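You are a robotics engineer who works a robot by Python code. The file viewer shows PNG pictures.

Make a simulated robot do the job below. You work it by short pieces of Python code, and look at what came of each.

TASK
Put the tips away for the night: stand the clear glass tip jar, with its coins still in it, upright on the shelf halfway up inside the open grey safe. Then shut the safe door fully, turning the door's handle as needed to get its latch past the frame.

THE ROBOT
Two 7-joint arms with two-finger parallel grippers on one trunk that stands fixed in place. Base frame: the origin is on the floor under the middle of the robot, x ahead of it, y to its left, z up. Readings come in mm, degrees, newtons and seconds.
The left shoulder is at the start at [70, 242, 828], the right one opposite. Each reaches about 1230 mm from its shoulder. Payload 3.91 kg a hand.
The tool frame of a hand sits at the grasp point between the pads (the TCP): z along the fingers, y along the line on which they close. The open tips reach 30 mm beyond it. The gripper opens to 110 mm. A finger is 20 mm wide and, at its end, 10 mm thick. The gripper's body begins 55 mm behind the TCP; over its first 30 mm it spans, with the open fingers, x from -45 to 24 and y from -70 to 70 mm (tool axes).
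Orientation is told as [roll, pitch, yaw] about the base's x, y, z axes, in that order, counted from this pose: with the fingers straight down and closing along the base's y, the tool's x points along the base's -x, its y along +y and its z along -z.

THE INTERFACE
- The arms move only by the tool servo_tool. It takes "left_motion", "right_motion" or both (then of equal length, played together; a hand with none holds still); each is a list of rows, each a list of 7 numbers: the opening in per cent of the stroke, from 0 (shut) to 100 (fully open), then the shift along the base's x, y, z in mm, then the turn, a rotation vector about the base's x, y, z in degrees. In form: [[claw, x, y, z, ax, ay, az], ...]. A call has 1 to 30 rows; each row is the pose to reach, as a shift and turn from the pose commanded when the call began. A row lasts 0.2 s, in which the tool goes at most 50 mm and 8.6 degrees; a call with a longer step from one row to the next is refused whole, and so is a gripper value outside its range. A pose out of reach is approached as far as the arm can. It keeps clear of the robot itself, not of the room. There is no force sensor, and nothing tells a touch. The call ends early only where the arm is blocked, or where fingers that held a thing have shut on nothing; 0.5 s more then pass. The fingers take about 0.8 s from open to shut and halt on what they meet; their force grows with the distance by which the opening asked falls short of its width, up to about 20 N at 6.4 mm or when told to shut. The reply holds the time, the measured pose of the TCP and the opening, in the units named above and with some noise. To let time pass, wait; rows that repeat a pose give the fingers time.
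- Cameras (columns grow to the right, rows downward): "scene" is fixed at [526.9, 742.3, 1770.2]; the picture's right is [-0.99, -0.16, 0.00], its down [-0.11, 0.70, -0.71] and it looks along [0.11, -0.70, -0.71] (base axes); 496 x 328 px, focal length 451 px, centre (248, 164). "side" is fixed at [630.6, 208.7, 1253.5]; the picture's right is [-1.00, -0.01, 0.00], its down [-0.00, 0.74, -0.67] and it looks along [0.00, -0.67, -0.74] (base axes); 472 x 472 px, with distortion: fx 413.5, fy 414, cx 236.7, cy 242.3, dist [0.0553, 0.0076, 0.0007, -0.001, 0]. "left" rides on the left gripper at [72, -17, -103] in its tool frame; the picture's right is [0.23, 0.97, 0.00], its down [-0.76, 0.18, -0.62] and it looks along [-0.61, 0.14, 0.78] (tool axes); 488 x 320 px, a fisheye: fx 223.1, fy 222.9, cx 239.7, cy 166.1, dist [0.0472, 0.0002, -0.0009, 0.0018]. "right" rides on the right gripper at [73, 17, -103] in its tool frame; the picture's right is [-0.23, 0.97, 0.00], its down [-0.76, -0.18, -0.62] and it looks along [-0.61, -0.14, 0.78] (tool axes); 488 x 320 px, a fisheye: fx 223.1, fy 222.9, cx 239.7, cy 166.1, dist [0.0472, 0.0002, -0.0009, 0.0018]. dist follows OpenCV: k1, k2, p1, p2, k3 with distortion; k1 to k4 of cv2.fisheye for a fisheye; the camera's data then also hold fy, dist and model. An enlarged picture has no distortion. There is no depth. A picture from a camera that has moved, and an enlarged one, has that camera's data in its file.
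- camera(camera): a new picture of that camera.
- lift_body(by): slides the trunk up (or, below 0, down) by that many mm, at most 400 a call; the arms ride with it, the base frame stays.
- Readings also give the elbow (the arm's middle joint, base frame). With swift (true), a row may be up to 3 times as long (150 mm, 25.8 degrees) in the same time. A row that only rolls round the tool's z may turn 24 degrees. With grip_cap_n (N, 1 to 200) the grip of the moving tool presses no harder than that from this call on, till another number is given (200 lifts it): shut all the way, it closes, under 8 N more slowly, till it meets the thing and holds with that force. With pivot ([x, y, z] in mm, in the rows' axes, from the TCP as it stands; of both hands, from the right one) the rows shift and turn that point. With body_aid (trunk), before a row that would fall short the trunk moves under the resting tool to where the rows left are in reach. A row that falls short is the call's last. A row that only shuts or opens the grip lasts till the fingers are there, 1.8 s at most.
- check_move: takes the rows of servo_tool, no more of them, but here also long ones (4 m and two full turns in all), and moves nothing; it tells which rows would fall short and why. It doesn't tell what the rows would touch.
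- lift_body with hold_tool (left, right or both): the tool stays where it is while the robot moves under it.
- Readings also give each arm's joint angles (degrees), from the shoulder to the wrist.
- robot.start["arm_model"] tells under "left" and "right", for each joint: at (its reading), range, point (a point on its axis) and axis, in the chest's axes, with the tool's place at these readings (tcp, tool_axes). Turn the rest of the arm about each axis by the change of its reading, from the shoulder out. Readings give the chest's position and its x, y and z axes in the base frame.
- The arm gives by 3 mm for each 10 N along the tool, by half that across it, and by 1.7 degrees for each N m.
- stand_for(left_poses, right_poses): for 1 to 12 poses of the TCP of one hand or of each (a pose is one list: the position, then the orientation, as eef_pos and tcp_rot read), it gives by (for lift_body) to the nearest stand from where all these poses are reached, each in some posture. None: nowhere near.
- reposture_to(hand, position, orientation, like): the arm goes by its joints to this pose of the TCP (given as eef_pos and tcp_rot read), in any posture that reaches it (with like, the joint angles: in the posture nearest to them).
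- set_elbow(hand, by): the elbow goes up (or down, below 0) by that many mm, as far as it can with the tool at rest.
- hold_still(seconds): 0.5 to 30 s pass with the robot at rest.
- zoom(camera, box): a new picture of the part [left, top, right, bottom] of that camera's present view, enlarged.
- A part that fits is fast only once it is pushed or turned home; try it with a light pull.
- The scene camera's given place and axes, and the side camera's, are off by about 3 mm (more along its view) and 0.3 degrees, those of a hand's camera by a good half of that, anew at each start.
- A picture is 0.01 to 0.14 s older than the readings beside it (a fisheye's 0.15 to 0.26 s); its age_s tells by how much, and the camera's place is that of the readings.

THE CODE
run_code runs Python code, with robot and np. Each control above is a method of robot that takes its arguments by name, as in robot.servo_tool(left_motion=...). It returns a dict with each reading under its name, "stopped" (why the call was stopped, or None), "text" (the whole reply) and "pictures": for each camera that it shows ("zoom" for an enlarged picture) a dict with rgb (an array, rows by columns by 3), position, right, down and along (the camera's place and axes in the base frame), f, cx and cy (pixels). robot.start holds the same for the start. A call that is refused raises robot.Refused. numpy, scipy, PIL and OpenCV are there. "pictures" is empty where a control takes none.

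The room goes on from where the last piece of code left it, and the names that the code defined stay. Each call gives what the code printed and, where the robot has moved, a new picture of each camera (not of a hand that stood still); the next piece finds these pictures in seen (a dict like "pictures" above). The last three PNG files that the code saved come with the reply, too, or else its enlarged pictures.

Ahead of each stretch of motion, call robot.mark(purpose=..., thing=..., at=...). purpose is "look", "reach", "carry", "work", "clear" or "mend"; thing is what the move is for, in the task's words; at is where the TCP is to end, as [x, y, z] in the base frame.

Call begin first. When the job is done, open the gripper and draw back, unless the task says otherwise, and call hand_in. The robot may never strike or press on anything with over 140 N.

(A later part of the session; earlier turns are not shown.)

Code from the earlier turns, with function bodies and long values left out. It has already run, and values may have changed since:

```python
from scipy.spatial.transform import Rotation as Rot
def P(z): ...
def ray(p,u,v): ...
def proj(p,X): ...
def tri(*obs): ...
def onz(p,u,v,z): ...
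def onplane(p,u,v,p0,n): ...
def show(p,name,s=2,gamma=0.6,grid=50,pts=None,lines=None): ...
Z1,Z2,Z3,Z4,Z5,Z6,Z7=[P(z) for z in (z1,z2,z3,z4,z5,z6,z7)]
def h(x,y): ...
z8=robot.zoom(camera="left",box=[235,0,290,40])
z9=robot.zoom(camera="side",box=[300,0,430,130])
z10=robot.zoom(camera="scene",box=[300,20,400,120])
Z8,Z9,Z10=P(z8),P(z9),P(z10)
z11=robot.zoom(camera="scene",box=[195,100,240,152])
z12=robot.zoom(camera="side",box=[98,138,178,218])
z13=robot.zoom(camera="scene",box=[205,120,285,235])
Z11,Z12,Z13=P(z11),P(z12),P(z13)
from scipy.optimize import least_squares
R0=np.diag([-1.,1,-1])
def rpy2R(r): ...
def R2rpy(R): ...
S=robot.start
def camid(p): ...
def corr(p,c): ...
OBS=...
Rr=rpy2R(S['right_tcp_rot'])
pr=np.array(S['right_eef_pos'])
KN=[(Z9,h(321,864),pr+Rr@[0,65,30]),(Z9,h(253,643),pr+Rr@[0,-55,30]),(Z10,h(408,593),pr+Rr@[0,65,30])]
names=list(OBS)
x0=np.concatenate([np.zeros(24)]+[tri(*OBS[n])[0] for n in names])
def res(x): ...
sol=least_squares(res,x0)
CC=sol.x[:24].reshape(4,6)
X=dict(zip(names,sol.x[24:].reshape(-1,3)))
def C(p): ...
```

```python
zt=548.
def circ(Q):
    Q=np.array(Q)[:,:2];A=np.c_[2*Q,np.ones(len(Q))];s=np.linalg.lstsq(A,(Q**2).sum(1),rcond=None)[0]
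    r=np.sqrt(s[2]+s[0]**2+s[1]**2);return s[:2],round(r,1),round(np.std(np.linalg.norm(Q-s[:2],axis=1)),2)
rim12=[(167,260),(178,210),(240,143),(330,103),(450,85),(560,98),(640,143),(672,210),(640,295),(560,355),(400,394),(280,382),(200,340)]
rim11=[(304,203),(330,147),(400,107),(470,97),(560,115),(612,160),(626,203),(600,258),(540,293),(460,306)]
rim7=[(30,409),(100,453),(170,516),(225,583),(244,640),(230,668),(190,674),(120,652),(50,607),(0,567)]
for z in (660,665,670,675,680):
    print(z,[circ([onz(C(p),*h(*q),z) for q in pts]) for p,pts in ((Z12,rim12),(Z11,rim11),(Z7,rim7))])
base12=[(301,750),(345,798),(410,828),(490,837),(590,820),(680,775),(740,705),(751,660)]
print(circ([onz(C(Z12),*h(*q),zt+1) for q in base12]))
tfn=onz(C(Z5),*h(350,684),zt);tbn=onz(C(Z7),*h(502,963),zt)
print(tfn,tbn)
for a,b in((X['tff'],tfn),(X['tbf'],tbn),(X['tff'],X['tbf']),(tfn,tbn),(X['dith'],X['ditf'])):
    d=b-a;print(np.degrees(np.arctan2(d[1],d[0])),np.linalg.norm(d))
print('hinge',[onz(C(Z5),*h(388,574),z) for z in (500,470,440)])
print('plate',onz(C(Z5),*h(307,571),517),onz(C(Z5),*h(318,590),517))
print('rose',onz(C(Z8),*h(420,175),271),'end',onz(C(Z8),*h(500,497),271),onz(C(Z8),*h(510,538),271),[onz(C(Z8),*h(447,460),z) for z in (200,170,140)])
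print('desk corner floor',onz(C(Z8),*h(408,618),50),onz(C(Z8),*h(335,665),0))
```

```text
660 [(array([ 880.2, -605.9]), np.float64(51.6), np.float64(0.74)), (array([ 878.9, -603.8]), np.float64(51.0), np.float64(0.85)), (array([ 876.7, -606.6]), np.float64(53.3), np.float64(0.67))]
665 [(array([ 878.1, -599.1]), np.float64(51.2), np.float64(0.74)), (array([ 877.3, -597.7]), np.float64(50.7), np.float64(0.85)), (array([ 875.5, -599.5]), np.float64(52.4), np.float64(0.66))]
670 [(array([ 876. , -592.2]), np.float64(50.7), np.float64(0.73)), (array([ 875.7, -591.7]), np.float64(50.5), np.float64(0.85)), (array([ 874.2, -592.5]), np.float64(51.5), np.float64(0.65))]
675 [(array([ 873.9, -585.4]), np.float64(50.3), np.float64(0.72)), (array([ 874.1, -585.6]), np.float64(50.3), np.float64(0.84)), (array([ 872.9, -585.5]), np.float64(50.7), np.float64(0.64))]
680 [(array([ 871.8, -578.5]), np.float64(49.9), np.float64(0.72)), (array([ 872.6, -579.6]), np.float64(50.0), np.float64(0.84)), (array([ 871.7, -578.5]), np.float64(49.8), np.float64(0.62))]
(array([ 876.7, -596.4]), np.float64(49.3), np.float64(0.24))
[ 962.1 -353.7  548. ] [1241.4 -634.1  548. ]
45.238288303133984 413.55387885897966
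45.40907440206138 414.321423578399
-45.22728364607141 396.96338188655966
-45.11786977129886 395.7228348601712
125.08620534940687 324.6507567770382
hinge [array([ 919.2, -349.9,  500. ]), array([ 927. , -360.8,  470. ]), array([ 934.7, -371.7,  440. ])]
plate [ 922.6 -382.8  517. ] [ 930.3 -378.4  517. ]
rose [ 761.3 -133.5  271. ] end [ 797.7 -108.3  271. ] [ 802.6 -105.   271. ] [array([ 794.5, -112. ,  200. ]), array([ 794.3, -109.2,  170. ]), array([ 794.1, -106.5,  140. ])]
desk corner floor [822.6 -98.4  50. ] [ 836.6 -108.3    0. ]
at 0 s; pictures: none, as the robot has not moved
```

```python
from scipy.spatial.transform import Slerp
from scipy.interpolate import CubicSpline, PchipInterpolator
O=np.array([816.5,-500.5,0]);ang=np.radians(45.1)
U=np.array([np.cos(ang),np.sin(ang),0]);W=np.array([np.sin(ang),-np.cos(ang),0]);ZZ=np.array([0,0,1.])
def sf(u,w,z): return O+u*U+w*W+z*ZZ
def tosf(p): p=np.array(p)-O;return np.array([p@U,p@W,p@ZZ]).T
def dirv(a): a=np.radians(a);return np.array([np.cos(a),np.sin(a),0])
def toolR(az,pitch,roll=0):
    return Rot.from_euler('z',az,degrees=True).as_matrix()@Rot.from_euler('y',-(90-pitch),degrees=True).as_matrix()@R0@Rot.from_euler('z',roll,degrees=True).as_matrix()
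CMD={'right':[np.array(S['right_eef_pos']),rpy2R(S['right_tcp_rot']),100.],'left':[np.array(S['left_eef_pos']),rpy2R(S['left_tcp_rot']),100.]}
def rows_of(hand,poses):
    p0,Rc,_=CMD[hand]
    return [[float(g),*map(float,p-p0),*map(float,Rot.from_matrix(R@Rc.T).as_rotvec(degrees=True))] for p,R,g in poses]
def ease(n): 
    t=np.arange(1,n+1)/n;return .5-.5*np.cos(np.pi*t)
def bez(pts,s):
    Q=[np.array(p,float) for p in pts]
    while len(Q)>1: Q=[a+(b-a)*s for a,b in zip(Q[:-1],Q[1:])]
    return Q[0]
def seg(hand,pts,R1=None,g1=None,n=10,start=None):
    p0,Ra,g0=start or CMD[hand]
    R1=Ra if R1 is None else R1;g1=g0 if g1 is None else g1
    sl=Slerp([0,1],Rot.from_matrix([Ra,R1]))
    return [(bez([p0]+list(pts),s),sl(min(s,1)).as_matrix(),g0+(g1-g0)*s) for s in ease(n)]
LAST=dict(S)
def go(left=None,right=None,**kw):
    global LAST
    a={}
    if left: a['left_motion']=rows_of('left',left)
    if right: a['right_motion']=rows_of('right',right)
    r=robot.servo_tool(**a,**kw);LAST=r
    print(r['text'])
    for hd,ps in(('left',left),('right',right)):
        if ps:
            CMD[hd]=list(ps[-1])
            print(hd,'err',np.array(r[hd+'_eef_pos'])-ps[-1][0],Rot.from_matrix(rpy2R(r[hd+'_tcp_rot'])@ps[-1][1].T).as_rotvec(degrees=True))
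    return r
AM=S['arm_model']
def fk(hand,q,chest=None,axes=None):
    m=AM[hand];R=np.eye(3);t=np.zeros(3);pts=[]
    for i in range(7):
        p=np.array(m['point'][i]);a=np.array(m['axis'][i]);a=a/np.linalg.norm(a)
        pts.append(R@p+t)
        Ri=Rot.from_rotvec(a*np.radians(q[i]-m['at'][i])).as_matrix()
        t=R@(p-Ri@p)+t;R=R@Ri
    pts.append(R@np.array(m['tcp'])+t);Rt=R@np.array(m['tool_axes']).T
    c=np.array(LAST['chest position'] if chest is None else chest);A=np.array(LAST['chest axes']).T
    return np.array(pts)@A.T+c,A@Rt
def ik(hand,p,R,q0,chest=None,elz=None):
    lo,hi=np.array(AM[hand]['range']).T;q0=np.clip(q0,lo+.01,hi-.01)
    def f(q):
        pts,Rt=fk(hand,q,chest)
        r=[pts[-1]-p,Rot.from_matrix(Rt@R.T).as_rotvec(degrees=True)*5,(q-q0)*.05]
        if elz is not None: r.append([(pts[3][2]-elz)*.1])
        return np.concatenate(r)
    s=least_squares(f,q0,bounds=(lo,hi));return s.x,np.linalg.norm(s.fun[:6])
print(fk('right',S['right_joint angles'])[0]);print(fk('left',S['left_joint angles'])[0])
JAR=np.array([876.5,-595,548.])
AZ=-35;PIT=20
Rg=toolR(AZ,PIT);print(np.round(Rg,2).tolist())
pre=JAR+[0,0,85]-125*dirv(AZ)
path=seg('right',[pre-130*dirv(AZ)+[0,0,40],pre],Rg,100,16)
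c=robot.check_move(right_motion=rows_of('right',path));print(c)
q=np.array(S['right_joint angles'])
for p,R,g in path:
    q,e=ik('right',p,R,q);print(q,round(e,1),fk('right',q)[0][3])
print(robot.camera(camera='side').keys())
sp=C(S['pictures']['side']);print('wall',onz(sp,356,223,5),onz(sp,471,290,5))
lp=C(S['pictures']['left']);sc=C(S['pictures']['scene'])
for z in (700,730,760): print(z,tosf(onz(lp,325,41,z)),tosf(onz(lp,160,131,z)),tosf(onz(sc,0,315,z)),tosf(onz(sc,187,215,z)))
```

```text
[[  70.5 -156.   828.2]
 [  70.5 -242.7  828.3]
 [  48.8 -403.2  818.7]
 [  29.5 -783.   815.3]
 [ 164.2 -736.   896.2]
 [ 417.6 -567.5 1046.7]
 [ 418.4 -567.6  991.7]
 [ 420.4 -567.4  856.7]]
[[  70.5  155.7  828.2]
 [  70.5  242.3  828.2]
 [ 232.9  244.8  828.5]
 [ 611.8  218.1  847.1]
 [ 715.5  107.2  909.1]
 [ 865.  -159.2 1057.1]
 [ 865.4 -159.4 1002.1]
 [ 866.5 -159.7  867.1]]
[[-0.28, 0.57, 0.77], [0.2, 0.82, -0.54], [-0.94, 0.0, -0.34]]
{'stopped': None, 'text': 'every row is in reach', 'every row is in reach': '', 'pictures': {}}
[ -66.    81.9   95.5  127.4  105.8 -114.2   32.9] 0.0 [  33.  -783.3  815.5]
[ -66.    82.6   94.   128.   103.5 -111.5   34.1] 0.0 [  39.  -783.7  817.1]
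[ -66.    83.6   91.6  128.8   99.7 -107.3   36.1] 0.0 [  49.  -784.3  819.8]
[ -66.    85.2   88.2  129.7   94.3 -101.9   39.2] 0.0 [  63.1 -784.7  823.8]
[-66.   87.2  84.1 130.4  87.5 -95.9  43.4] 0.0 [  81.3 -784.6  829. ]
[-66.   89.6  79.4 130.7  79.4 -89.7  48.9] 0.0 [ 103.2 -783.7  835.4]
[-66.   92.4  74.4 130.5  70.1 -84.   55.7] 0.0 [ 127.9 -781.5  842.9]
[-66.   95.5  69.2 129.8  60.1 -79.3  63.6] 0.0 [ 154.4 -777.7  851.2]
[-66.   98.7  64.2 128.5  49.9 -75.9  72.2] 0.0 [ 181.4 -772.3  860. ]
[-66.  101.8  59.6 126.8  40.3 -73.8  80.9] 0.0 [ 207.6 -765.6  868.8]
[-66.  104.7  55.5 124.8  31.8 -73.1  89.2] 0.0 [ 231.6 -757.9  877. ]
[-66.  107.3  52.  122.7  24.9 -73.3  96.5] 0.0 [ 252.4 -750.2  884.3]
[-66.  109.5  49.3 120.9  19.8 -74.  102.4] 0.0 [ 269.1 -743.2  890.3]
[-66.  111.1  47.3 119.4  16.2 -74.8 106.6] 0.0 [ 281.3 -737.6  894.7]
[-66.  112.   46.1 118.4  14.2 -75.3 109.3] 0.0 [ 288.7 -734.   897.3]
[-66.  112.4  45.7 118.1  13.5 -75.6 110.1] 0.0 [ 291.2 -732.8  898.2]
dict_keys(['stopped', 'text', 'taken', 'pictures'])
wall [  128.4 -1046.3     5. ] [-219.9 -701.3    5. ]
700 [ 287.8 -306.6  700. ] [280.1 -65.7 700. ] [ 868.4 -280.7  700. ] [ 323.4 -278.   700. ]
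730 [ 279.3 -298.6  730. ] [272.5 -85.2 730. ] [ 863.  -303.1  730. ] [ 333.3 -300.4  730. ]
760 [ 270.9 -290.6  760. ] [ 265.  -104.8  760. ] [ 857.6 -325.5  760. ] [ 343.1 -322.9  760. ]
at 0 s; pictures: scene, side
```

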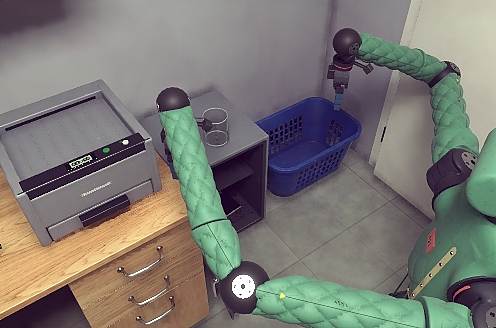

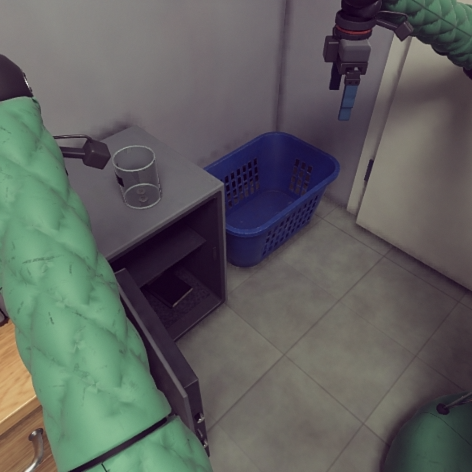

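```python
AZ=-44.9;PIT=20
Rg=toolR(AZ,PIT)
pre=JAR+[0,0,85]-115*dirv(AZ)
path=seg('right',[pre-90*dirv(AZ)+[0,0,40],pre],Rg,100,16)
print(robot.check_move(right_motion=rows_of('right',path))['text'])
robot.mark(purpose="reach",thing="clear glass tip jar",at=[float(a) for a in JAR+[0,0,72]-6*dirv(AZ)])
r=go(right=path)
```

```text
every row is in reach
t: 4.2
left_eef_pos: [871.7, -165.2, 857.7]
left_tcp_rot: [0.1, 0.0, -0.1]
left_grip_width: 109.9
left_joint angles: [90.1, 0.9, -61.1, 65.0, 76.6, -115.7, 60.9]
left_elbow: [612.0, 219.2, 847.1]
right_eef_pos: [794.1, -511.5, 634.2]
right_tcp_rot: [-0.5, -70.1, -44.6]
right_grip_width: 109.9
right_joint angles: [-53.4, 128.3, 27.1, 115.6, 26.1, -81.0, 127.1]
right_elbow: [367.2, -658.2, 1010.0]
right joints allow a turn about the tool's z of: [50.0, -310.0]
trunk travel left (down, up): [-273.0, 667.0]
chest position: [9.1, -3.7, 828.0]
chest axes: [[0.9999, 0.0001, -0.0104], [-0.0001, 1.0, 0.004], [0.0104, -0.004, 0.9999]]
right err [-0.9  2.3  1.2] [-0.2  0.  -0.2]
at 4 s; pictures: scene, right, side
```

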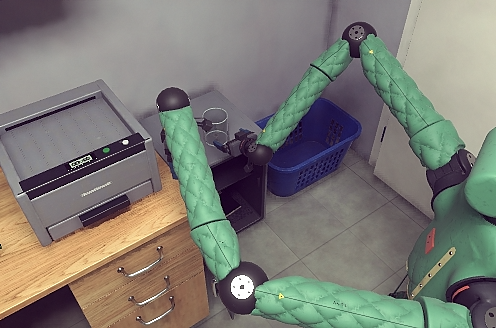

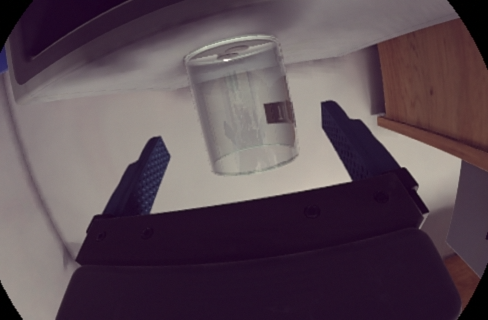

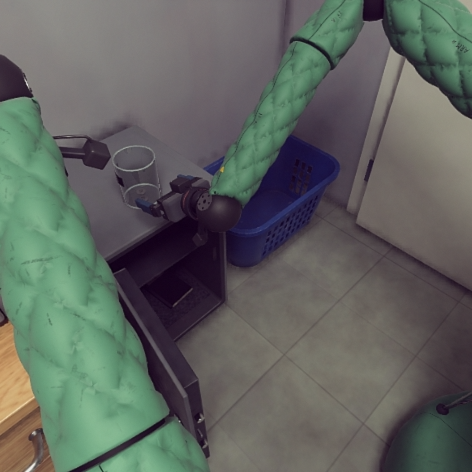

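```python
A1=P(robot.zoom(camera="right",box=[130,10,360,210]))
A2=P(robot.zoom(camera="side",box=[100,130,250,260]))
def ring(c,r,z): t=np.linspace(0,2*np.pi,40);return np.c_[c[0]+r*np.cos(t),c[1]+r*np.sin(t),np.full(40,z)]
pr=np.array(LAST['right_eef_pos']);Rr=rpy2R(LAST['right_tcp_rot'])
tips=[pr+Rr@[x,y,30] for x in(-10,10) for y in(-55,55)]
show(A1,'a.png',lines=[ring(JAR,49.3,548),ring(JAR,50.5,668)],pts=tips)
show(C(A2),'b.png',pts=tips)
show(A1,'c.png')
print(Rr.T@(A1['position']-pr))
```

```text
[  72.6   16.4 -103.8]
at 4 s; pictures: a.png, b.png, c.png
```

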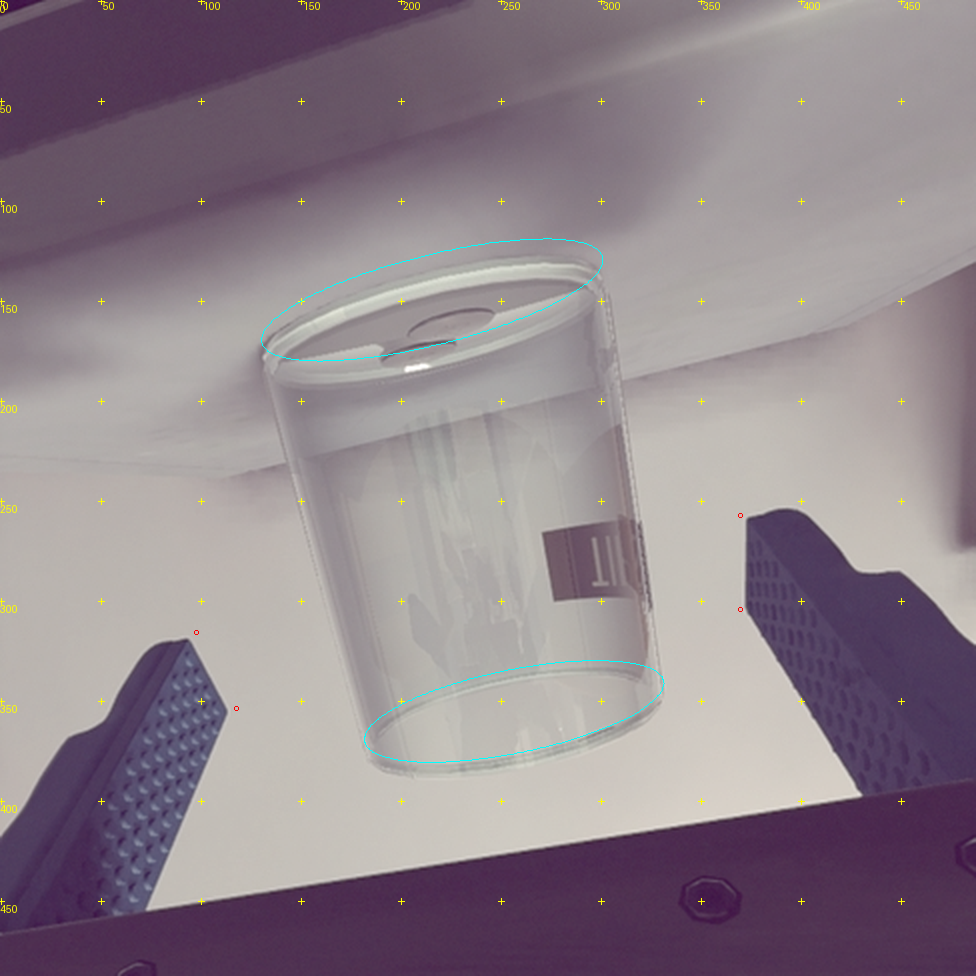

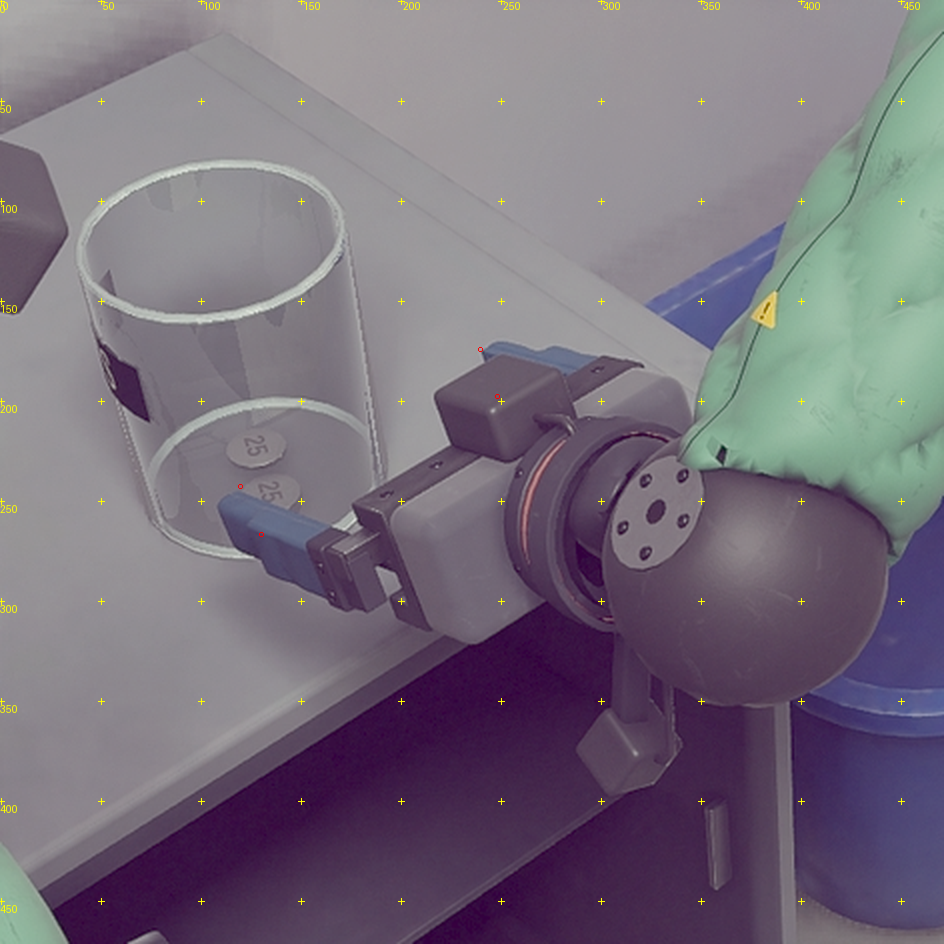

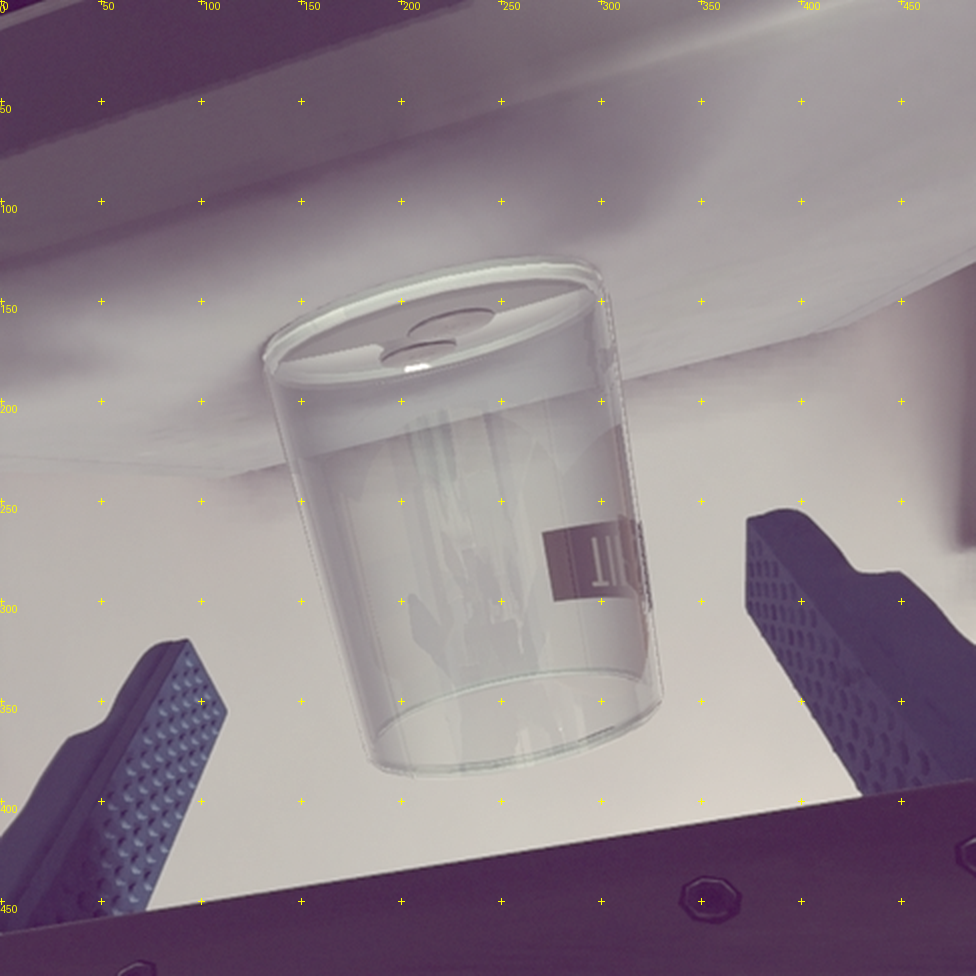

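```python
OBS['coin1'].append((A1,*h(451,324)));OBS['coin2'].append((A1,*h(419,353)));OBS['tbf'].append((A1,*h(226,478)))
def res(x):
    Cc=x[:24].reshape(4,6);X=dict(zip(names,x[24:].reshape(-1,3)));r=[]
    for i in range(4):
        r+=list(Cc[i,:3]/(3 if i<2 else 2))+list(Cc[i,3:]/.3)
    for n in names:
        for p,u,v in OBS[n]:
            i=camid(p)
            o,d=ray(p if i is None else corr(p,Cc[i]),u,v)
            e=(X[n]-o)-d*((X[n]-o)@d); r+=list(e/(0.7 if n in('coin1','coin2','shelf','book') else 1.5))
    for p,uv,Xk in KN:
        o,d=ray(corr(p,Cc[camid(p)]),*uv);r+=list(((Xk-o)-d*((Xk-o)@d))/1.5)
    r+=[X['tileX'][2]/1,(X['bff'][2]-2)/3,(X['coin1'][2]-X['coin2'][2])/.5,(X['dith'][2]-X['ditf'][2])/1.5,(X['dmtf'][2]-X['ditf'][2])/1.5,(X['tff'][2]-X['tbf'][2])/2,(X['coin1'][2]-X['tff'][2]-7)/3]
    r+=list((X['tff']-X['bff'])[:2]/2)+list((X['ditf']-X['dibf'])[:2]/2)
    return np.array(r)
sol=least_squares(res,sol.x)
CC=sol.x[:24].reshape(4,6);X=dict(zip(names,sol.x[24:].reshape(-1,3)))
print(sol.cost);print(np.round(CC,2).tolist())
for n in names: print(n,X[n],tosf(X[n]))
for z in (668,672,676):
    print(z,[circ([onz(C(p),*h(*q),z) for q in pts]) for p,pts in ((Z12,rim12),(Z11,rim11),(Z7,rim7))])
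# silhouette tangents in hand camera
def azi(p,u,v): o,d=ray(p,u,v);return np.arctan2(d[1],d[0])
for a,b in (((275,410),(612,322)),((320,578),(636,480)),((356,712),(657,645))):
    a1,a2=azi(A1,*h(*a)),azi(A1,*h(*b));m=(a1+a2)/2
    for rad in (50,51):
        d=rad/np.sin(abs(a2-a1)/2);c=A1['position']+d*np.array([np.cos(m),np.sin(m),0]);print(rad,c,tosf(c))
print(tosf(pr),tosf(CMD['right'][0]),tosf(JAR))
```

```text
10.17754012833764
[[1.04, -1.52, 0.86, -0.16, -0.02, 0.14], [-0.43, 1.25, 1.61, -0.26, -0.07, -0.12], [-0.39, -0.23, -1.05, -0.06, -0.16, 0.01], [-0.22, -0.45, -0.56, -0.09, -0.19, -0.13]]
tff [ 670.6 -647.6  549.6] [-207.2    0.5  549.6]
tbf [ 949.6 -927.2  550.7] [-208.3  395.4  550.7]
bff [ 670.6 -649.2    1.9] [-208.3    1.6    1.9]
shelf [ 731.4 -675.1  296.9] [-183.8   63.   296.9]
coin1 [ 870.9 -581.4  555.3] [-18.9  95.7 555.3]
coin2 [ 881.1 -609.5  555.3] [-31.6 122.7 555.3]
dith [ 891.4 -394.3  507. ] [128.1 -21.9 507. ]
ditf [ 705.  -128.4  507. ] [ 184.8 -341.6  507. ]
dmtf [ 729.4 -111.1  506.8] [ 214.3 -336.5  506.8]
dpf [725.  -92.3 516.6] [ 224.6 -352.9  516.6]
dibf [ 705.3 -127.7   42. ] [ 185.6 -341.9   42. ]
bolt1 [ 707.3 -108.1  354. ] [ 200.9 -354.4  354. ]
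bolt2 [ 706.6 -109.1  189.2] [ 199.7 -354.1  189.2]
latch [ 711.2 -103.8  270.9] [ 206.7 -354.6  270.9]
book [ 795.6 -678.    43.9] [-140.5  110.5   43.9]
book2 [ 859.5 -601.8   37.4] [-41.4 101.9  37.4]
strike [ 705.7 -642.7  298.2] [-179.    21.9  298.2]
mat [ 730.2 -661.9   26.7] [-175.2   52.8   26.7]
tileX [ 478.2 -440.8    0.4] [-196.5 -281.8    0.4]
668 [(array([ 876.7, -596.6]), np.float64(51.0), np.float64(0.75)), (array([ 876.3, -595.7]), np.float64(50.6), np.float64(0.86)), (array([ 874.5, -597.2]), np.float64(52.1), np.float64(0.67))]
672 [(array([ 875.1, -591.1]), np.float64(50.6), np.float64(0.75)), (array([ 875. , -590.9]), np.float64(50.5), np.float64(0.86)), (array([ 873.5, -591.5]), np.float64(51.4), np.float64(0.66))]
676 [(array([ 873.4, -585.6]), np.float64(50.3), np.float64(0.74)), (array([ 873.7, -586. ]), np.float64(50.3), np.float64(0.86)), (array([ 872.5, -585.9]), np.float64(50.7), np.float64(0.65))]
50 [ 876.3 -595.7  601.2] [-25.2 109.6 601.2]
51 [ 879.5 -599.4  601.2] [-25.6 114.4 601.2]
50 [ 875.3 -593.9  601.2] [-24.7 107.6 601.2]
51 [ 878.4 -597.5  601.2] [-25.  112.3 601.2]
50 [ 875.5 -594.5  601.2] [-24.9 108.1 601.2]
51 [ 878.7 -598.1  601.2] [-25.2 112.9 601.2]
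[-23.6  -8.1 634.2] [-24.6  -5.8 633. ] [-24.6 109.2 548. ]
at 4 s; pictures: none, as the robot has not moved
```

```python
g=sf(-25.7,96.3,626)
robot.mark(purpose="reach",thing="clear glass tip jar",at=[float(a) for a in g])
path=seg('right',[g],Rg,100,8)
path+=[(g,Rg,0.)]
r=go(right=path)
print(tosf(r['right_eef_pos']))
```

```text
t: 7.2
left_eef_pos: [871.7, -165.3, 857.6]
left_tcp_rot: [0.1, 0.0, -0.1]
left_grip_width: 109.9
left_joint angles: [90.1, 0.9, -61.1, 65.1, 76.6, -115.7, 60.9]
left_elbow: [612.2, 219.0, 849.3]
right_eef_pos: [864.6, -584.8, 626.5]
right_tcp_rot: [-0.6, -69.9, -44.5]
right_grip_width: 98.2
right_joint angles: [-56.3, 128.2, 27.5, 103.2, 25.6, -70.7, 123.5]
right_elbow: [373.5, -655.0, 996.0]
right joints allow a turn about the tool's z of: [50.0, -310.0]
trunk travel left (down, up): [-273.0, 667.0]
chest position: [9.3, -3.9, 827.9]
chest axes: [[0.9999, 0.0, -0.0106], [0.0, 1.0, 0.0043], [0.0106, -0.0043, 0.9999]]
right err [-2.   1.9  0.5] [-0.1  0.2 -0.2]
[-25.8  93.6 626.5]
at 7 s; pictures: scene, right, side
```

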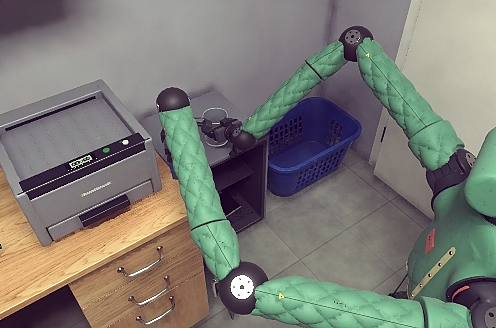

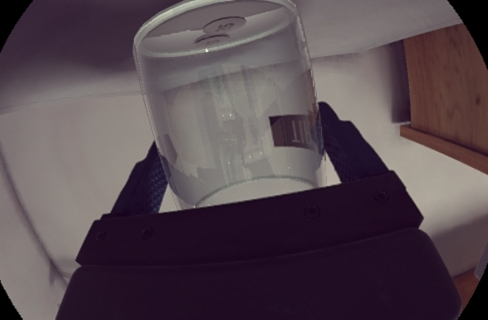

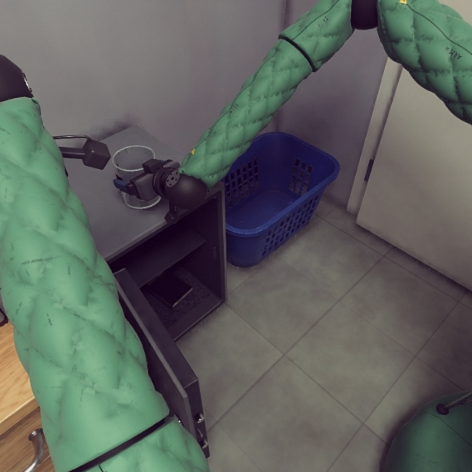

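```python
G0=seen['right'];gp0=np.array(LAST['right_eef_pos']);gR0=rpy2R(LAST['right_tcp_rot'])
def poly(hand,pts,n,rad=60,R1=None,g1=None,start=None,prof=None):
    p0,Ra,g0=start or CMD[hand]
    R1=Ra if R1 is None else R1;g1=g0 if g1 is None else g1
    Q=[np.array(p0,float)]+[np.array(p,float) for p in pts];D=[Q[0]]
    rads=rad if hasattr(rad,'__len__') else [rad]*len(Q)
    for i in range(1,len(Q)-1):
        a,b,c=Q[i-1:i+2];la,lc=np.linalg.norm(a-b),np.linalg.norm(c-b)
        ra=min(rads[i-1],la*(.9 if i==1 else .5));rc=min(rads[i-1],lc*(.9 if i==len(Q)-2 else .5))
        D+=[bez([b+(a-b)*ra/la,b,b+(c-b)*rc/lc],s) for s in np.linspace(0,1,20)]
    D=np.array(D+[Q[-1]]);L=np.r_[0,np.cumsum(np.linalg.norm(np.diff(D,axis=0),axis=1))];L/=L[-1]
    sl=Slerp([0,1],Rot.from_matrix([Ra,R1]))
    return [(np.array([np.interp(s,L,D[:,k]) for k in range(3)]),sl(min(s,1)).as_matrix(),g0+(g1-g0)*s) for s in (ease(n) if prof is None else prof)]
def boxd(p,lo,hi): q=tosf(p);return np.linalg.norm(np.maximum(0,np.maximum(np.array(lo)-q,q-np.array(hi))),axis=-1)
def safed(p): return np.min([boxd(p,[-208,0,525],[208,396,552]),boxd(p,[-208,0,0],[-183,396,552]),boxd(p,[183,0,0],[208,396,552])],axis=0)
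p1=poly('right',[sf(-25.7,96,662),sf(-22,-115,662),sf(-15,-115,404),sf(-12,-40,404)],24,rad=[25,55,55])
p2=poly('right',[sf(-10,130,404),sf(-10,130,373)],6,rad=20,start=p1[-1])
print(robot.check_move(right_motion=rows_of('right',p1+p2))['text'])
q=np.array(LAST['right_joint angles'])
for p,R,g_ in p1+p2:
    q,e=ik('right',p,R,q);pts=fk('right',q)[0]
    print(tosf(p),q,round(e,1),pts[3],round(safed(np.linspace(pts[3],pts[5],30)).min()))
A3=P(robot.zoom(camera="side",box=[100,130,230,240]));show(A3,'a.png')
```

```text
right hand would fall short: row 17, 18, 19, 20, 21, 22, 23, 24, 25, 26, 27, 28, 29, 30 (row 17: joint 1, 2 at its end (1 is at the shoulder); short by 19.0 mm and 0.0 degrees; another posture of the arm reaches the last pose; with body_aid the robot looks for a place from which the rows are in reach)
[-25.7  96.3 628.3] [-57.4 128.5  27.7 101.7  25.6 -69.2 123.7] 0.0 [ 385.8 -654.6  989.1] 163
[-25.7  96.2 635. ] [-56.8 128.4  27.7 101.9  25.9 -69.2 123.1] 0.0 [ 383.1 -655.4  992.1] 169
[-25.7  95.1 646.1] [-55.7 128.1  27.6 102.3  26.5 -69.3 122.3] 0.0 [ 378.7 -656.7  997.1] 180
[-25.5  86.6 658.3] [-54.2 127.8  27.6 103.7  27.2 -70.2 121.5] 0.0 [ 372.5 -658.5 1003.5] 194
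[-25.2  68.  662. ] [-53.3 127.6  27.5 106.2  27.3 -72.1 121.9] 0.0 [ 368.4 -660.  1007.1] 207
[-24.8  45.1 662. ] [-52.7 127.5  27.5 109.   27.2 -74.5 122.7] 0.0 [ 365.8 -660.7 1009.6] 220
[-24.4  19.1 662. ] [-52.2 127.5  27.5 112.1  27.3 -77.2 123.7] 0.0 [ 364.  -660.8 1012.2] 237
[-23.8  -9.7 662. ] [-51.8 127.6  27.6 115.5  27.5 -80.2 124.8] 0.0 [ 363.4 -660.  1015. ] 257
[-23.3 -40.7 662. ] [-51.5 127.9  27.9 119.   27.8 -83.4 126.2] 0.0 [ 364.5 -657.9 1018. ] 281
[-22.7 -73.4 661. ] [-51.6 128.5  28.4 122.4  28.3 -86.8 127.9] 0.0 [ 368.2 -654.1 1020.5] 306
[ -21.8 -103.1  646.2] [-53.4 129.7  28.9 125.1  28.1 -90.  130.8] 0.0 [ 380.7 -646.9 1016.2] 324
[ -20.7 -114.7  614.3] [-57.  131.   29.  125.1  26.6 -91.5 134. ] 0.0 [ 399.7 -638.5 1001.3] 320
[ -19.8 -115.   579.7] [-60.8 132.1  28.9 123.7  24.9 -91.7 136.7] 0.0 [ 417.4 -631.   983. ] 308
[ -18.8 -115.   545.8] [-64.6 133.3  28.9 122.1  23.3 -91.8 139.2] 0.0 [ 434.  -623.1  963.6] 298
[ -18. -115.  513.] [-66.  137.6  25.2 120.2  23.8 -90.5 144.9] 0.0 [ 461.3 -595.   964. ] 290
[ -17.1 -115.   482. ] [-66.  145.5  18.2 118.3  26.7 -87.2 154.1] 0.0 [ 500.8 -538.4  979.6] 286
[ -16.3 -114.8  453.2] [-66.  147.   15.8 117.8  26.5 -83.9 156.6] 18.2 [ 507.  -528.1  981.8] 280
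[ -15.4 -108.7  428.1] [-66.  147.   14.3 117.   25.8 -80.7 157.3] 36.5 [ 506.7 -528.9  981.4] 270
[-14.3 -93.4 411.7] [-66.  147.   13.1 115.3  25.2 -77.5 157.6] 47.6 [ 506.4 -529.5  981.1] 255
[-13.4 -75.4 405.3] [-66.  147.   12.4 113.5  24.9 -75.2 157.5] 51.1 [ 506.2 -529.9  980.9] 240
[-12.8 -60.1 404. ] [-66.  147.   11.9 111.9  24.7 -73.7 157.2] 51.4 [ 506.  -530.2  980.8] 227
[-12.4 -49.  404. ] [-66.  147.   11.6 110.8  24.7 -72.6 157. ] 51.0 [ 506.  -530.3  980.7] 218
[-12.1 -42.3 404. ] [-66.  147.   11.4 110.1  24.6 -71.9 156.9] 50.9 [ 505.9 -530.4  980.6] 212
[-12. -40. 404.] [-66.  147.   11.4 109.9  24.6 -71.7 156.8] 50.9 [ 505.9 -530.5  980.6] 210
[-11.8 -27.  404. ] [-66.  147.   11.  108.6  24.5 -70.4 156.6] 50.8 [ 505.8 -530.6  980.5] 199
[-11.4   8.4 404. ] [-66.  147.   10.  105.   24.4 -66.8 156. ] 51.9 [ 505.5 -531.2  980.3] 167
[-10.9  56.7 404. ] [-66.  147.    8.6 100.2  24.4 -61.6 155.1] 56.6 [ 505.1 -531.9  980. ] 123
[-10.3 105.1 404. ] [-66.  147.    7.3  95.4  24.6 -56.2 154.2] 65.1 [ 504.8 -532.6  979.7] 80
[-10.  129.9 386. ] [-66.  147.    6.   93.4  24.2 -52.3 154.7] 85.0 [ 504.4 -533.3  979.4] 60
[-10. 130. 373.] [-66.  147.    5.6  93.6  23.8 -51.5 155.3] 95.3 [ 504.3 -533.5  979.3] 62
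at 7 s; pictures: scene, side, a.png
```

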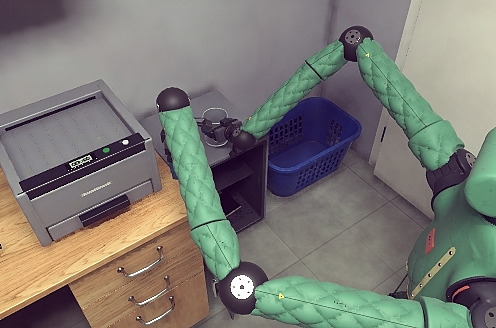

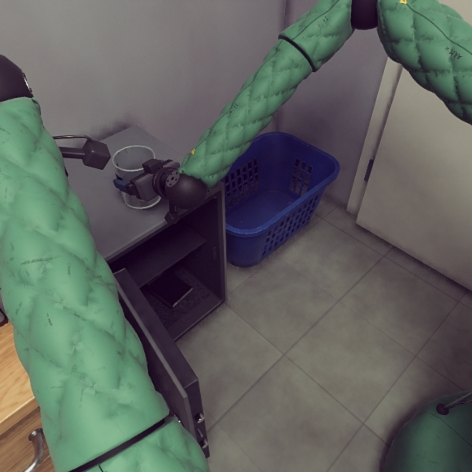

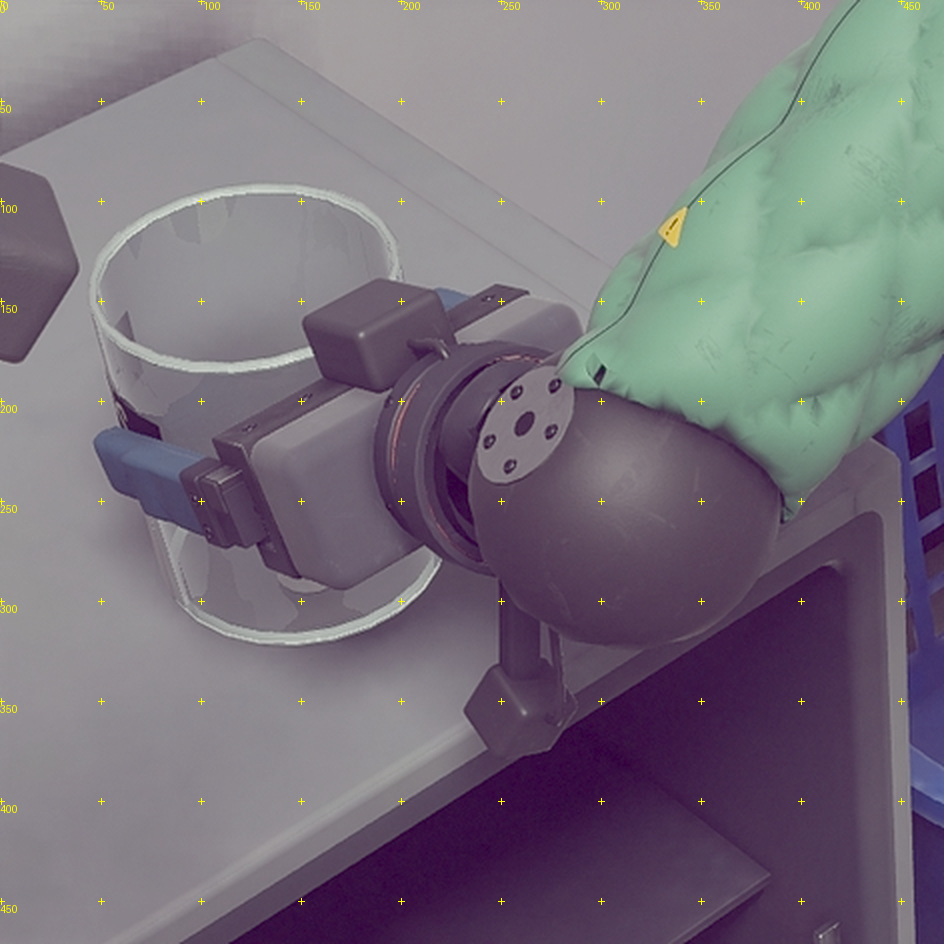

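```python
lp=C(S['pictures']['left']);sc=C(S['pictures']['scene'])
print('chair seat',onz(lp,402,172,450),onz(lp,405,143,450),'back',onz(lp,366,80,800),onz(lp,366,80,0))
rp=C(S['pictures']['right'])
print('chair tri',tri((lp,366,80),(rp,436,102)))
print('printer',tosf(onz(sc,161,190,728)),tosf(onz(sc,43,246,728)))
B1=P(robot.zoom(camera="left",box=[320,40,488,230]));B2=P(robot.zoom(camera="right",box=[380,70,488,230]))
show(B1,'a.png');show(B2,'b.png')
RL=toolR(-95,20);SB=np.array([755,10,640.])
pl=seg('left',[[770,-40,850],SB],RL,0,14)
print(robot.check_move(left_motion=rows_of('left',pl))['text'])
q=np.array(LAST['left_joint angles'])
for p,R,g_ in pl:
    q,e=ik('left',p,R,q);pts=fk('left',q)[0];print(tosf(p),q,round(e,1),pts[3])
ch=np.array(LAST['chest position'])-[0,0,258]
H=sf(175.4,-7.8,0)
def dp(a,s,n,z): return H+s*dirv(a)+n*dirv(a-90)+z*ZZ
for a in (125,140,155,170,180):
    q,e=ik('left',dp(a,320,22,380),RL,q,ch);print(a,q,round(e,1),fk('left',q,ch)[0][3])
for a in (180,195,210,225):
    q,e=ik('left',dp(a,293,50,230),toolR(a+90,0),q,ch);print(a,q,round(e,1),fk('left',q,ch)[0][3])
```

```text
chair seat [1092.7  482.2  450. ] [985.6 405.5 450. ] back [817.7 -74.5 800. ] [905.8 455.6   0. ]
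chair tri (array([905. , 447.2,  11.4]), array([0.9, 0.9]))
printer [ 347.2 -165.2  728. ] [ 711.4 -159.1  728. ]
every row is in reach
[ 276.8 -201.2  857.6] [  89.7    1.   -61.6   65.    76.2 -114.5   59.6] 0.0 [614.2 219.4 841.4]
[ 278.  -212.8  856.5] [  88.5    3.1  -60.8   69.3   76.1 -112.8   58.1] 0.0 [614.9 240.  831. ]
[ 280.1 -230.9  853.7] [  86.7    6.3  -59.5   75.5   75.8 -109.8   55.3] 0.0 [614.  270.8 813.9]
[ 283.  -253.6  847.7] [  84.    10.3  -57.8   82.7   75.3 -105.6   50.8] 0.0 [609.6 308.4 789.9]
[ 286.6 -279.   837.2] [  80.4   14.5  -55.5   90.    74.9 -100.    44.5] 0.0 [599.8 349.  758.5]
[ 290.8 -304.8  821.2] [ 75.8  18.8 -52.9  96.7  75.  -93.4  36.2] 0.0 [583.5 389.1 720.3]
[ 295.3 -329.3  799.5] [ 70.3  22.7 -49.8 101.9  76.1 -86.1  25.7] 0.0 [560.4 425.3 677. ]
[ 300.1 -350.8  772.7] [ 64.1  25.8 -46.7 105.3  78.6 -79.   13.3] 0.0 [531.9 454.  632. ]
[ 304.8 -368.7  742.7] [ 57.9  27.9 -43.5 106.9  82.9 -73.2  -0.8] 0.0 [501.5 472.9 589.2]
[ 309.1 -382.5  711.9] [ 52.2  28.7 -40.5 106.7  88.3 -69.8 -15.3] 0.0 [473.4 481.2 551.5]
[ 312.9 -392.5  683.4] [ 47.6  28.6 -38.1 105.6  93.6 -68.7 -28.4] 0.0 [450.7 481.4 521.3]
[ 315.8 -399.1  660.3] [ 44.5  28.1 -36.3 104.   97.8 -69.1 -38.7] 0.0 [434.8 477.6 500.1]
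[ 317.6 -402.7  645.2] [ 42.7  27.6 -35.3 102.8 100.4 -69.8 -45. ] 0.0 [425.9 473.9 487.9]
[ 318.2 -403.9  640. ] [ 42.1  27.4 -35.  102.3 101.3 -70.2 -47.2] 0.0 [423.  472.5 484. ]
125 [ 45.7  19.1 -40.3  97.7  95.1 -66.8 -44.4] 0.0 [462.7 396.8 226.5]
140 [ 43.5  17.5 -43.5 105.1  88.6 -63.3 -36.9] 0.0 [452.  380.5 208.1]
155 [ 42.9  13.1 -47.6 108.1  80.9 -60.7 -30.1] 0.0 [453.1 338.8 196. ]
170 [ 43.4   6.8 -51.7 106.6  73.8 -58.8 -25.3] 0.0 [460.  277.9 192.5]
180 [ 44.3   2.  -54.  103.1  70.3 -57.6 -23.8] 0.0 [465.7 231.6 196.9]
180 [ 24.3   0.8 -45.1  94.5  86.5 -45.  -60.2] 0.1 [318.4 223.8  87.3]
195 [ 17.9  -9.5 -43.7  93.1  61.  -35.6 -49.3] 0.0 [259.5 128.   74.4]
210 [ 11.7 -23.  -39.6  86.   36.3 -27.3 -43.3] 0.0 [198.5   9.4  97.4]
225 [ 24.  -23.  -52.6  73.1 -33.6 -19.5  38.1] 0.4 [290.    4.  134.7]
at 7 s; pictures: scene, side, a.png, b.png
```

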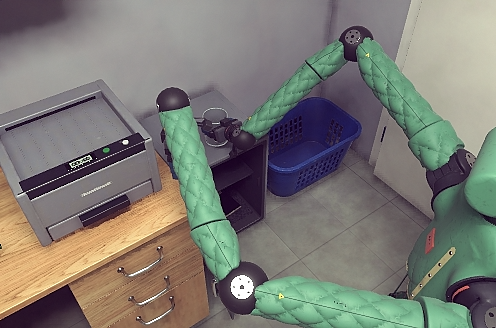

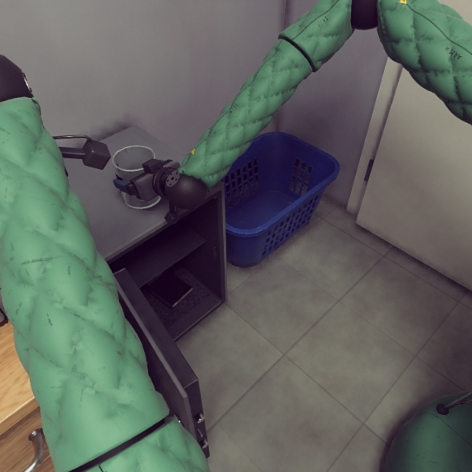

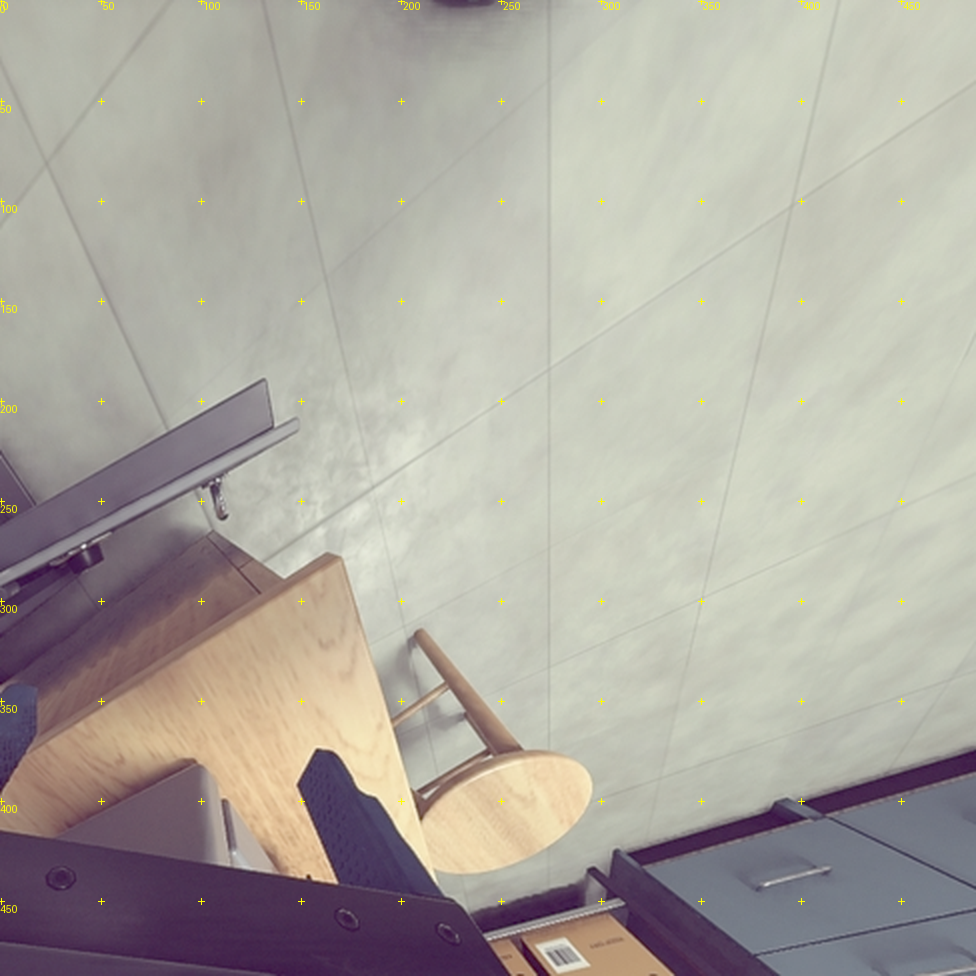

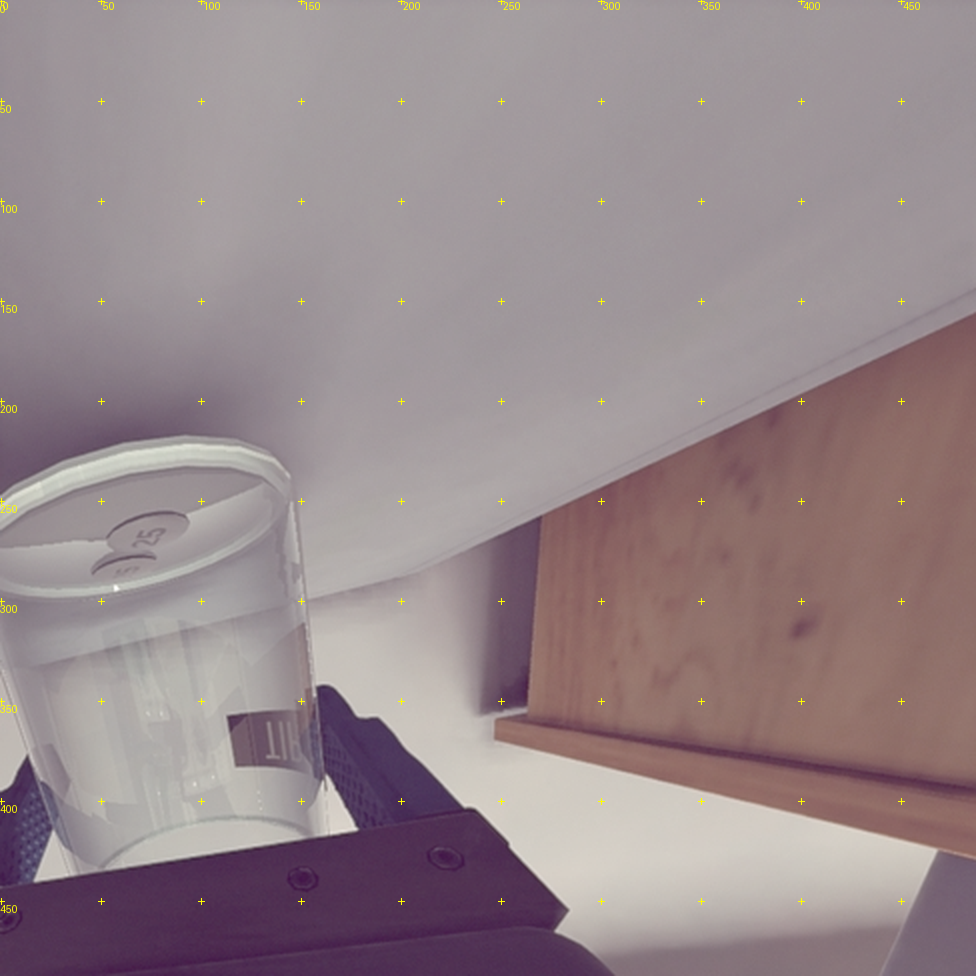

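```python
def trap(n,k=3):
    v=np.minimum(np.minimum(np.arange(n)+.5,n-np.arange(n)-.5)/k,1);return np.cumsum(v)/v.sum()
def seg(hand,pts,R1=None,g1=None,n=10,start=None,prof=None):
    p0,Ra,g0=start or CMD[hand]
    R1=Ra if R1 is None else R1;g1=g0 if g1 is None else g1
    sl=Slerp([0,1],Rot.from_matrix([Ra,R1]))
    return [(bez([p0]+list(pts),s),sl(min(s,1)).as_matrix(),float(np.clip(g0+(g1-g0)*s,0,100))) for s in (ease(n) if prof is None else prof)]
pl=seg('left',[[765,-35,850],SB],RL,0,18,prof=trap(18,4))
pr_=poly('right',[sf(-25.7,96,662),sf(-15,-112,662)],18,rad=25)
print(robot.check_move(left_motion=rows_of('left',pl),right_motion=rows_of('right',pr_))['text'])
robot.mark(purpose="carry",thing="clear glass tip jar",at=[float(a) for a in sf(-10,128,373)])
r=go(left=pl,right=pr_)
print(tosf(r['right_eef_pos']),tosf(r['left_eef_pos']))
```

```text
every row is in reach
t: 11.9
left_eef_pos: [753.4, 10.5, 642.3]
left_tcp_rot: [-0.2, -69.8, -94.7]
left_grip_width: 0.1
left_joint angles: [48.6, 34.2, -45.2, 103.4, 108.8, -61.5, -48.9]
left_elbow: [434.3, 524.3, 542.4]
right_eef_pos: [724.8, -429.6, 662.1]
right_tcp_rot: [0.1, -70.0, -45.2]
right_grip_width: 98.2
right_joint angles: [-51.2, 130.6, 29.3, 126.8, 30.4, -91.6, 130.8]
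right_elbow: [375.7, -641.7, 1031.9]
left joints allow a turn about the tool's z of: [120.0, -250.0]
right joints allow a turn about the tool's z of: [50.0, -310.0]
trunk travel left (down, up): [-273.0, 667.0]
chest position: [7.5, -1.2, 827.2]
chest axes: [[1.0, 0.0, -0.0091], [0.0, 1.0, 0.0012], [0.0091, -0.0012, 1.0]]
left err [-1.6  0.5  2.3] [0.2 0.1 0.1]
right err [-1.8  2.5  0.1] [ 0.  -0.  -0.2]
[ -14.5 -115.   662.1] [ 317.4 -405.4  642.3]
at 12 s; pictures: scene, right, left, side
```

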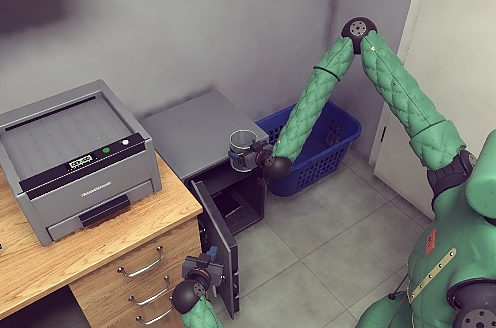

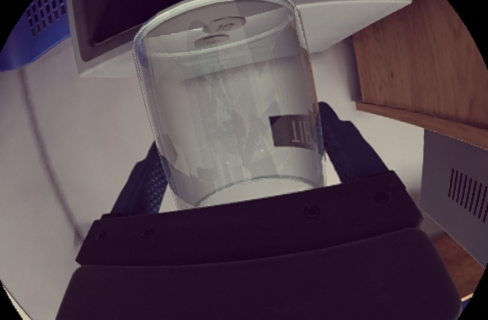

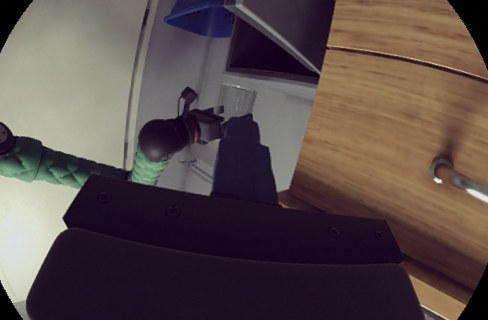

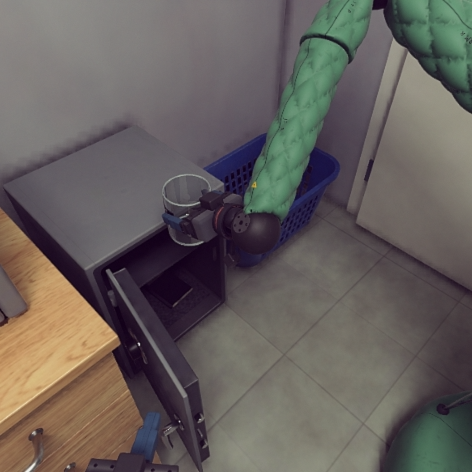

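```python
D1=P(robot.zoom(camera="side",box=[140,385,225,470]))
D2=P(robot.zoom(camera="side",box=[70,245,190,365]))
D3=P(robot.zoom(camera="scene",box=[150,165,290,325]))
show(D1,'a.png');show(D2,'b.png');show(D3,'c.png')
print(tosf(tri((seen['left'],443,172),(C(seen['scene']),161,257))[0]))
```

```text
[ 433.1 -306.9  618. ]
at 12 s; pictures: a.png, b.png, c.png
```

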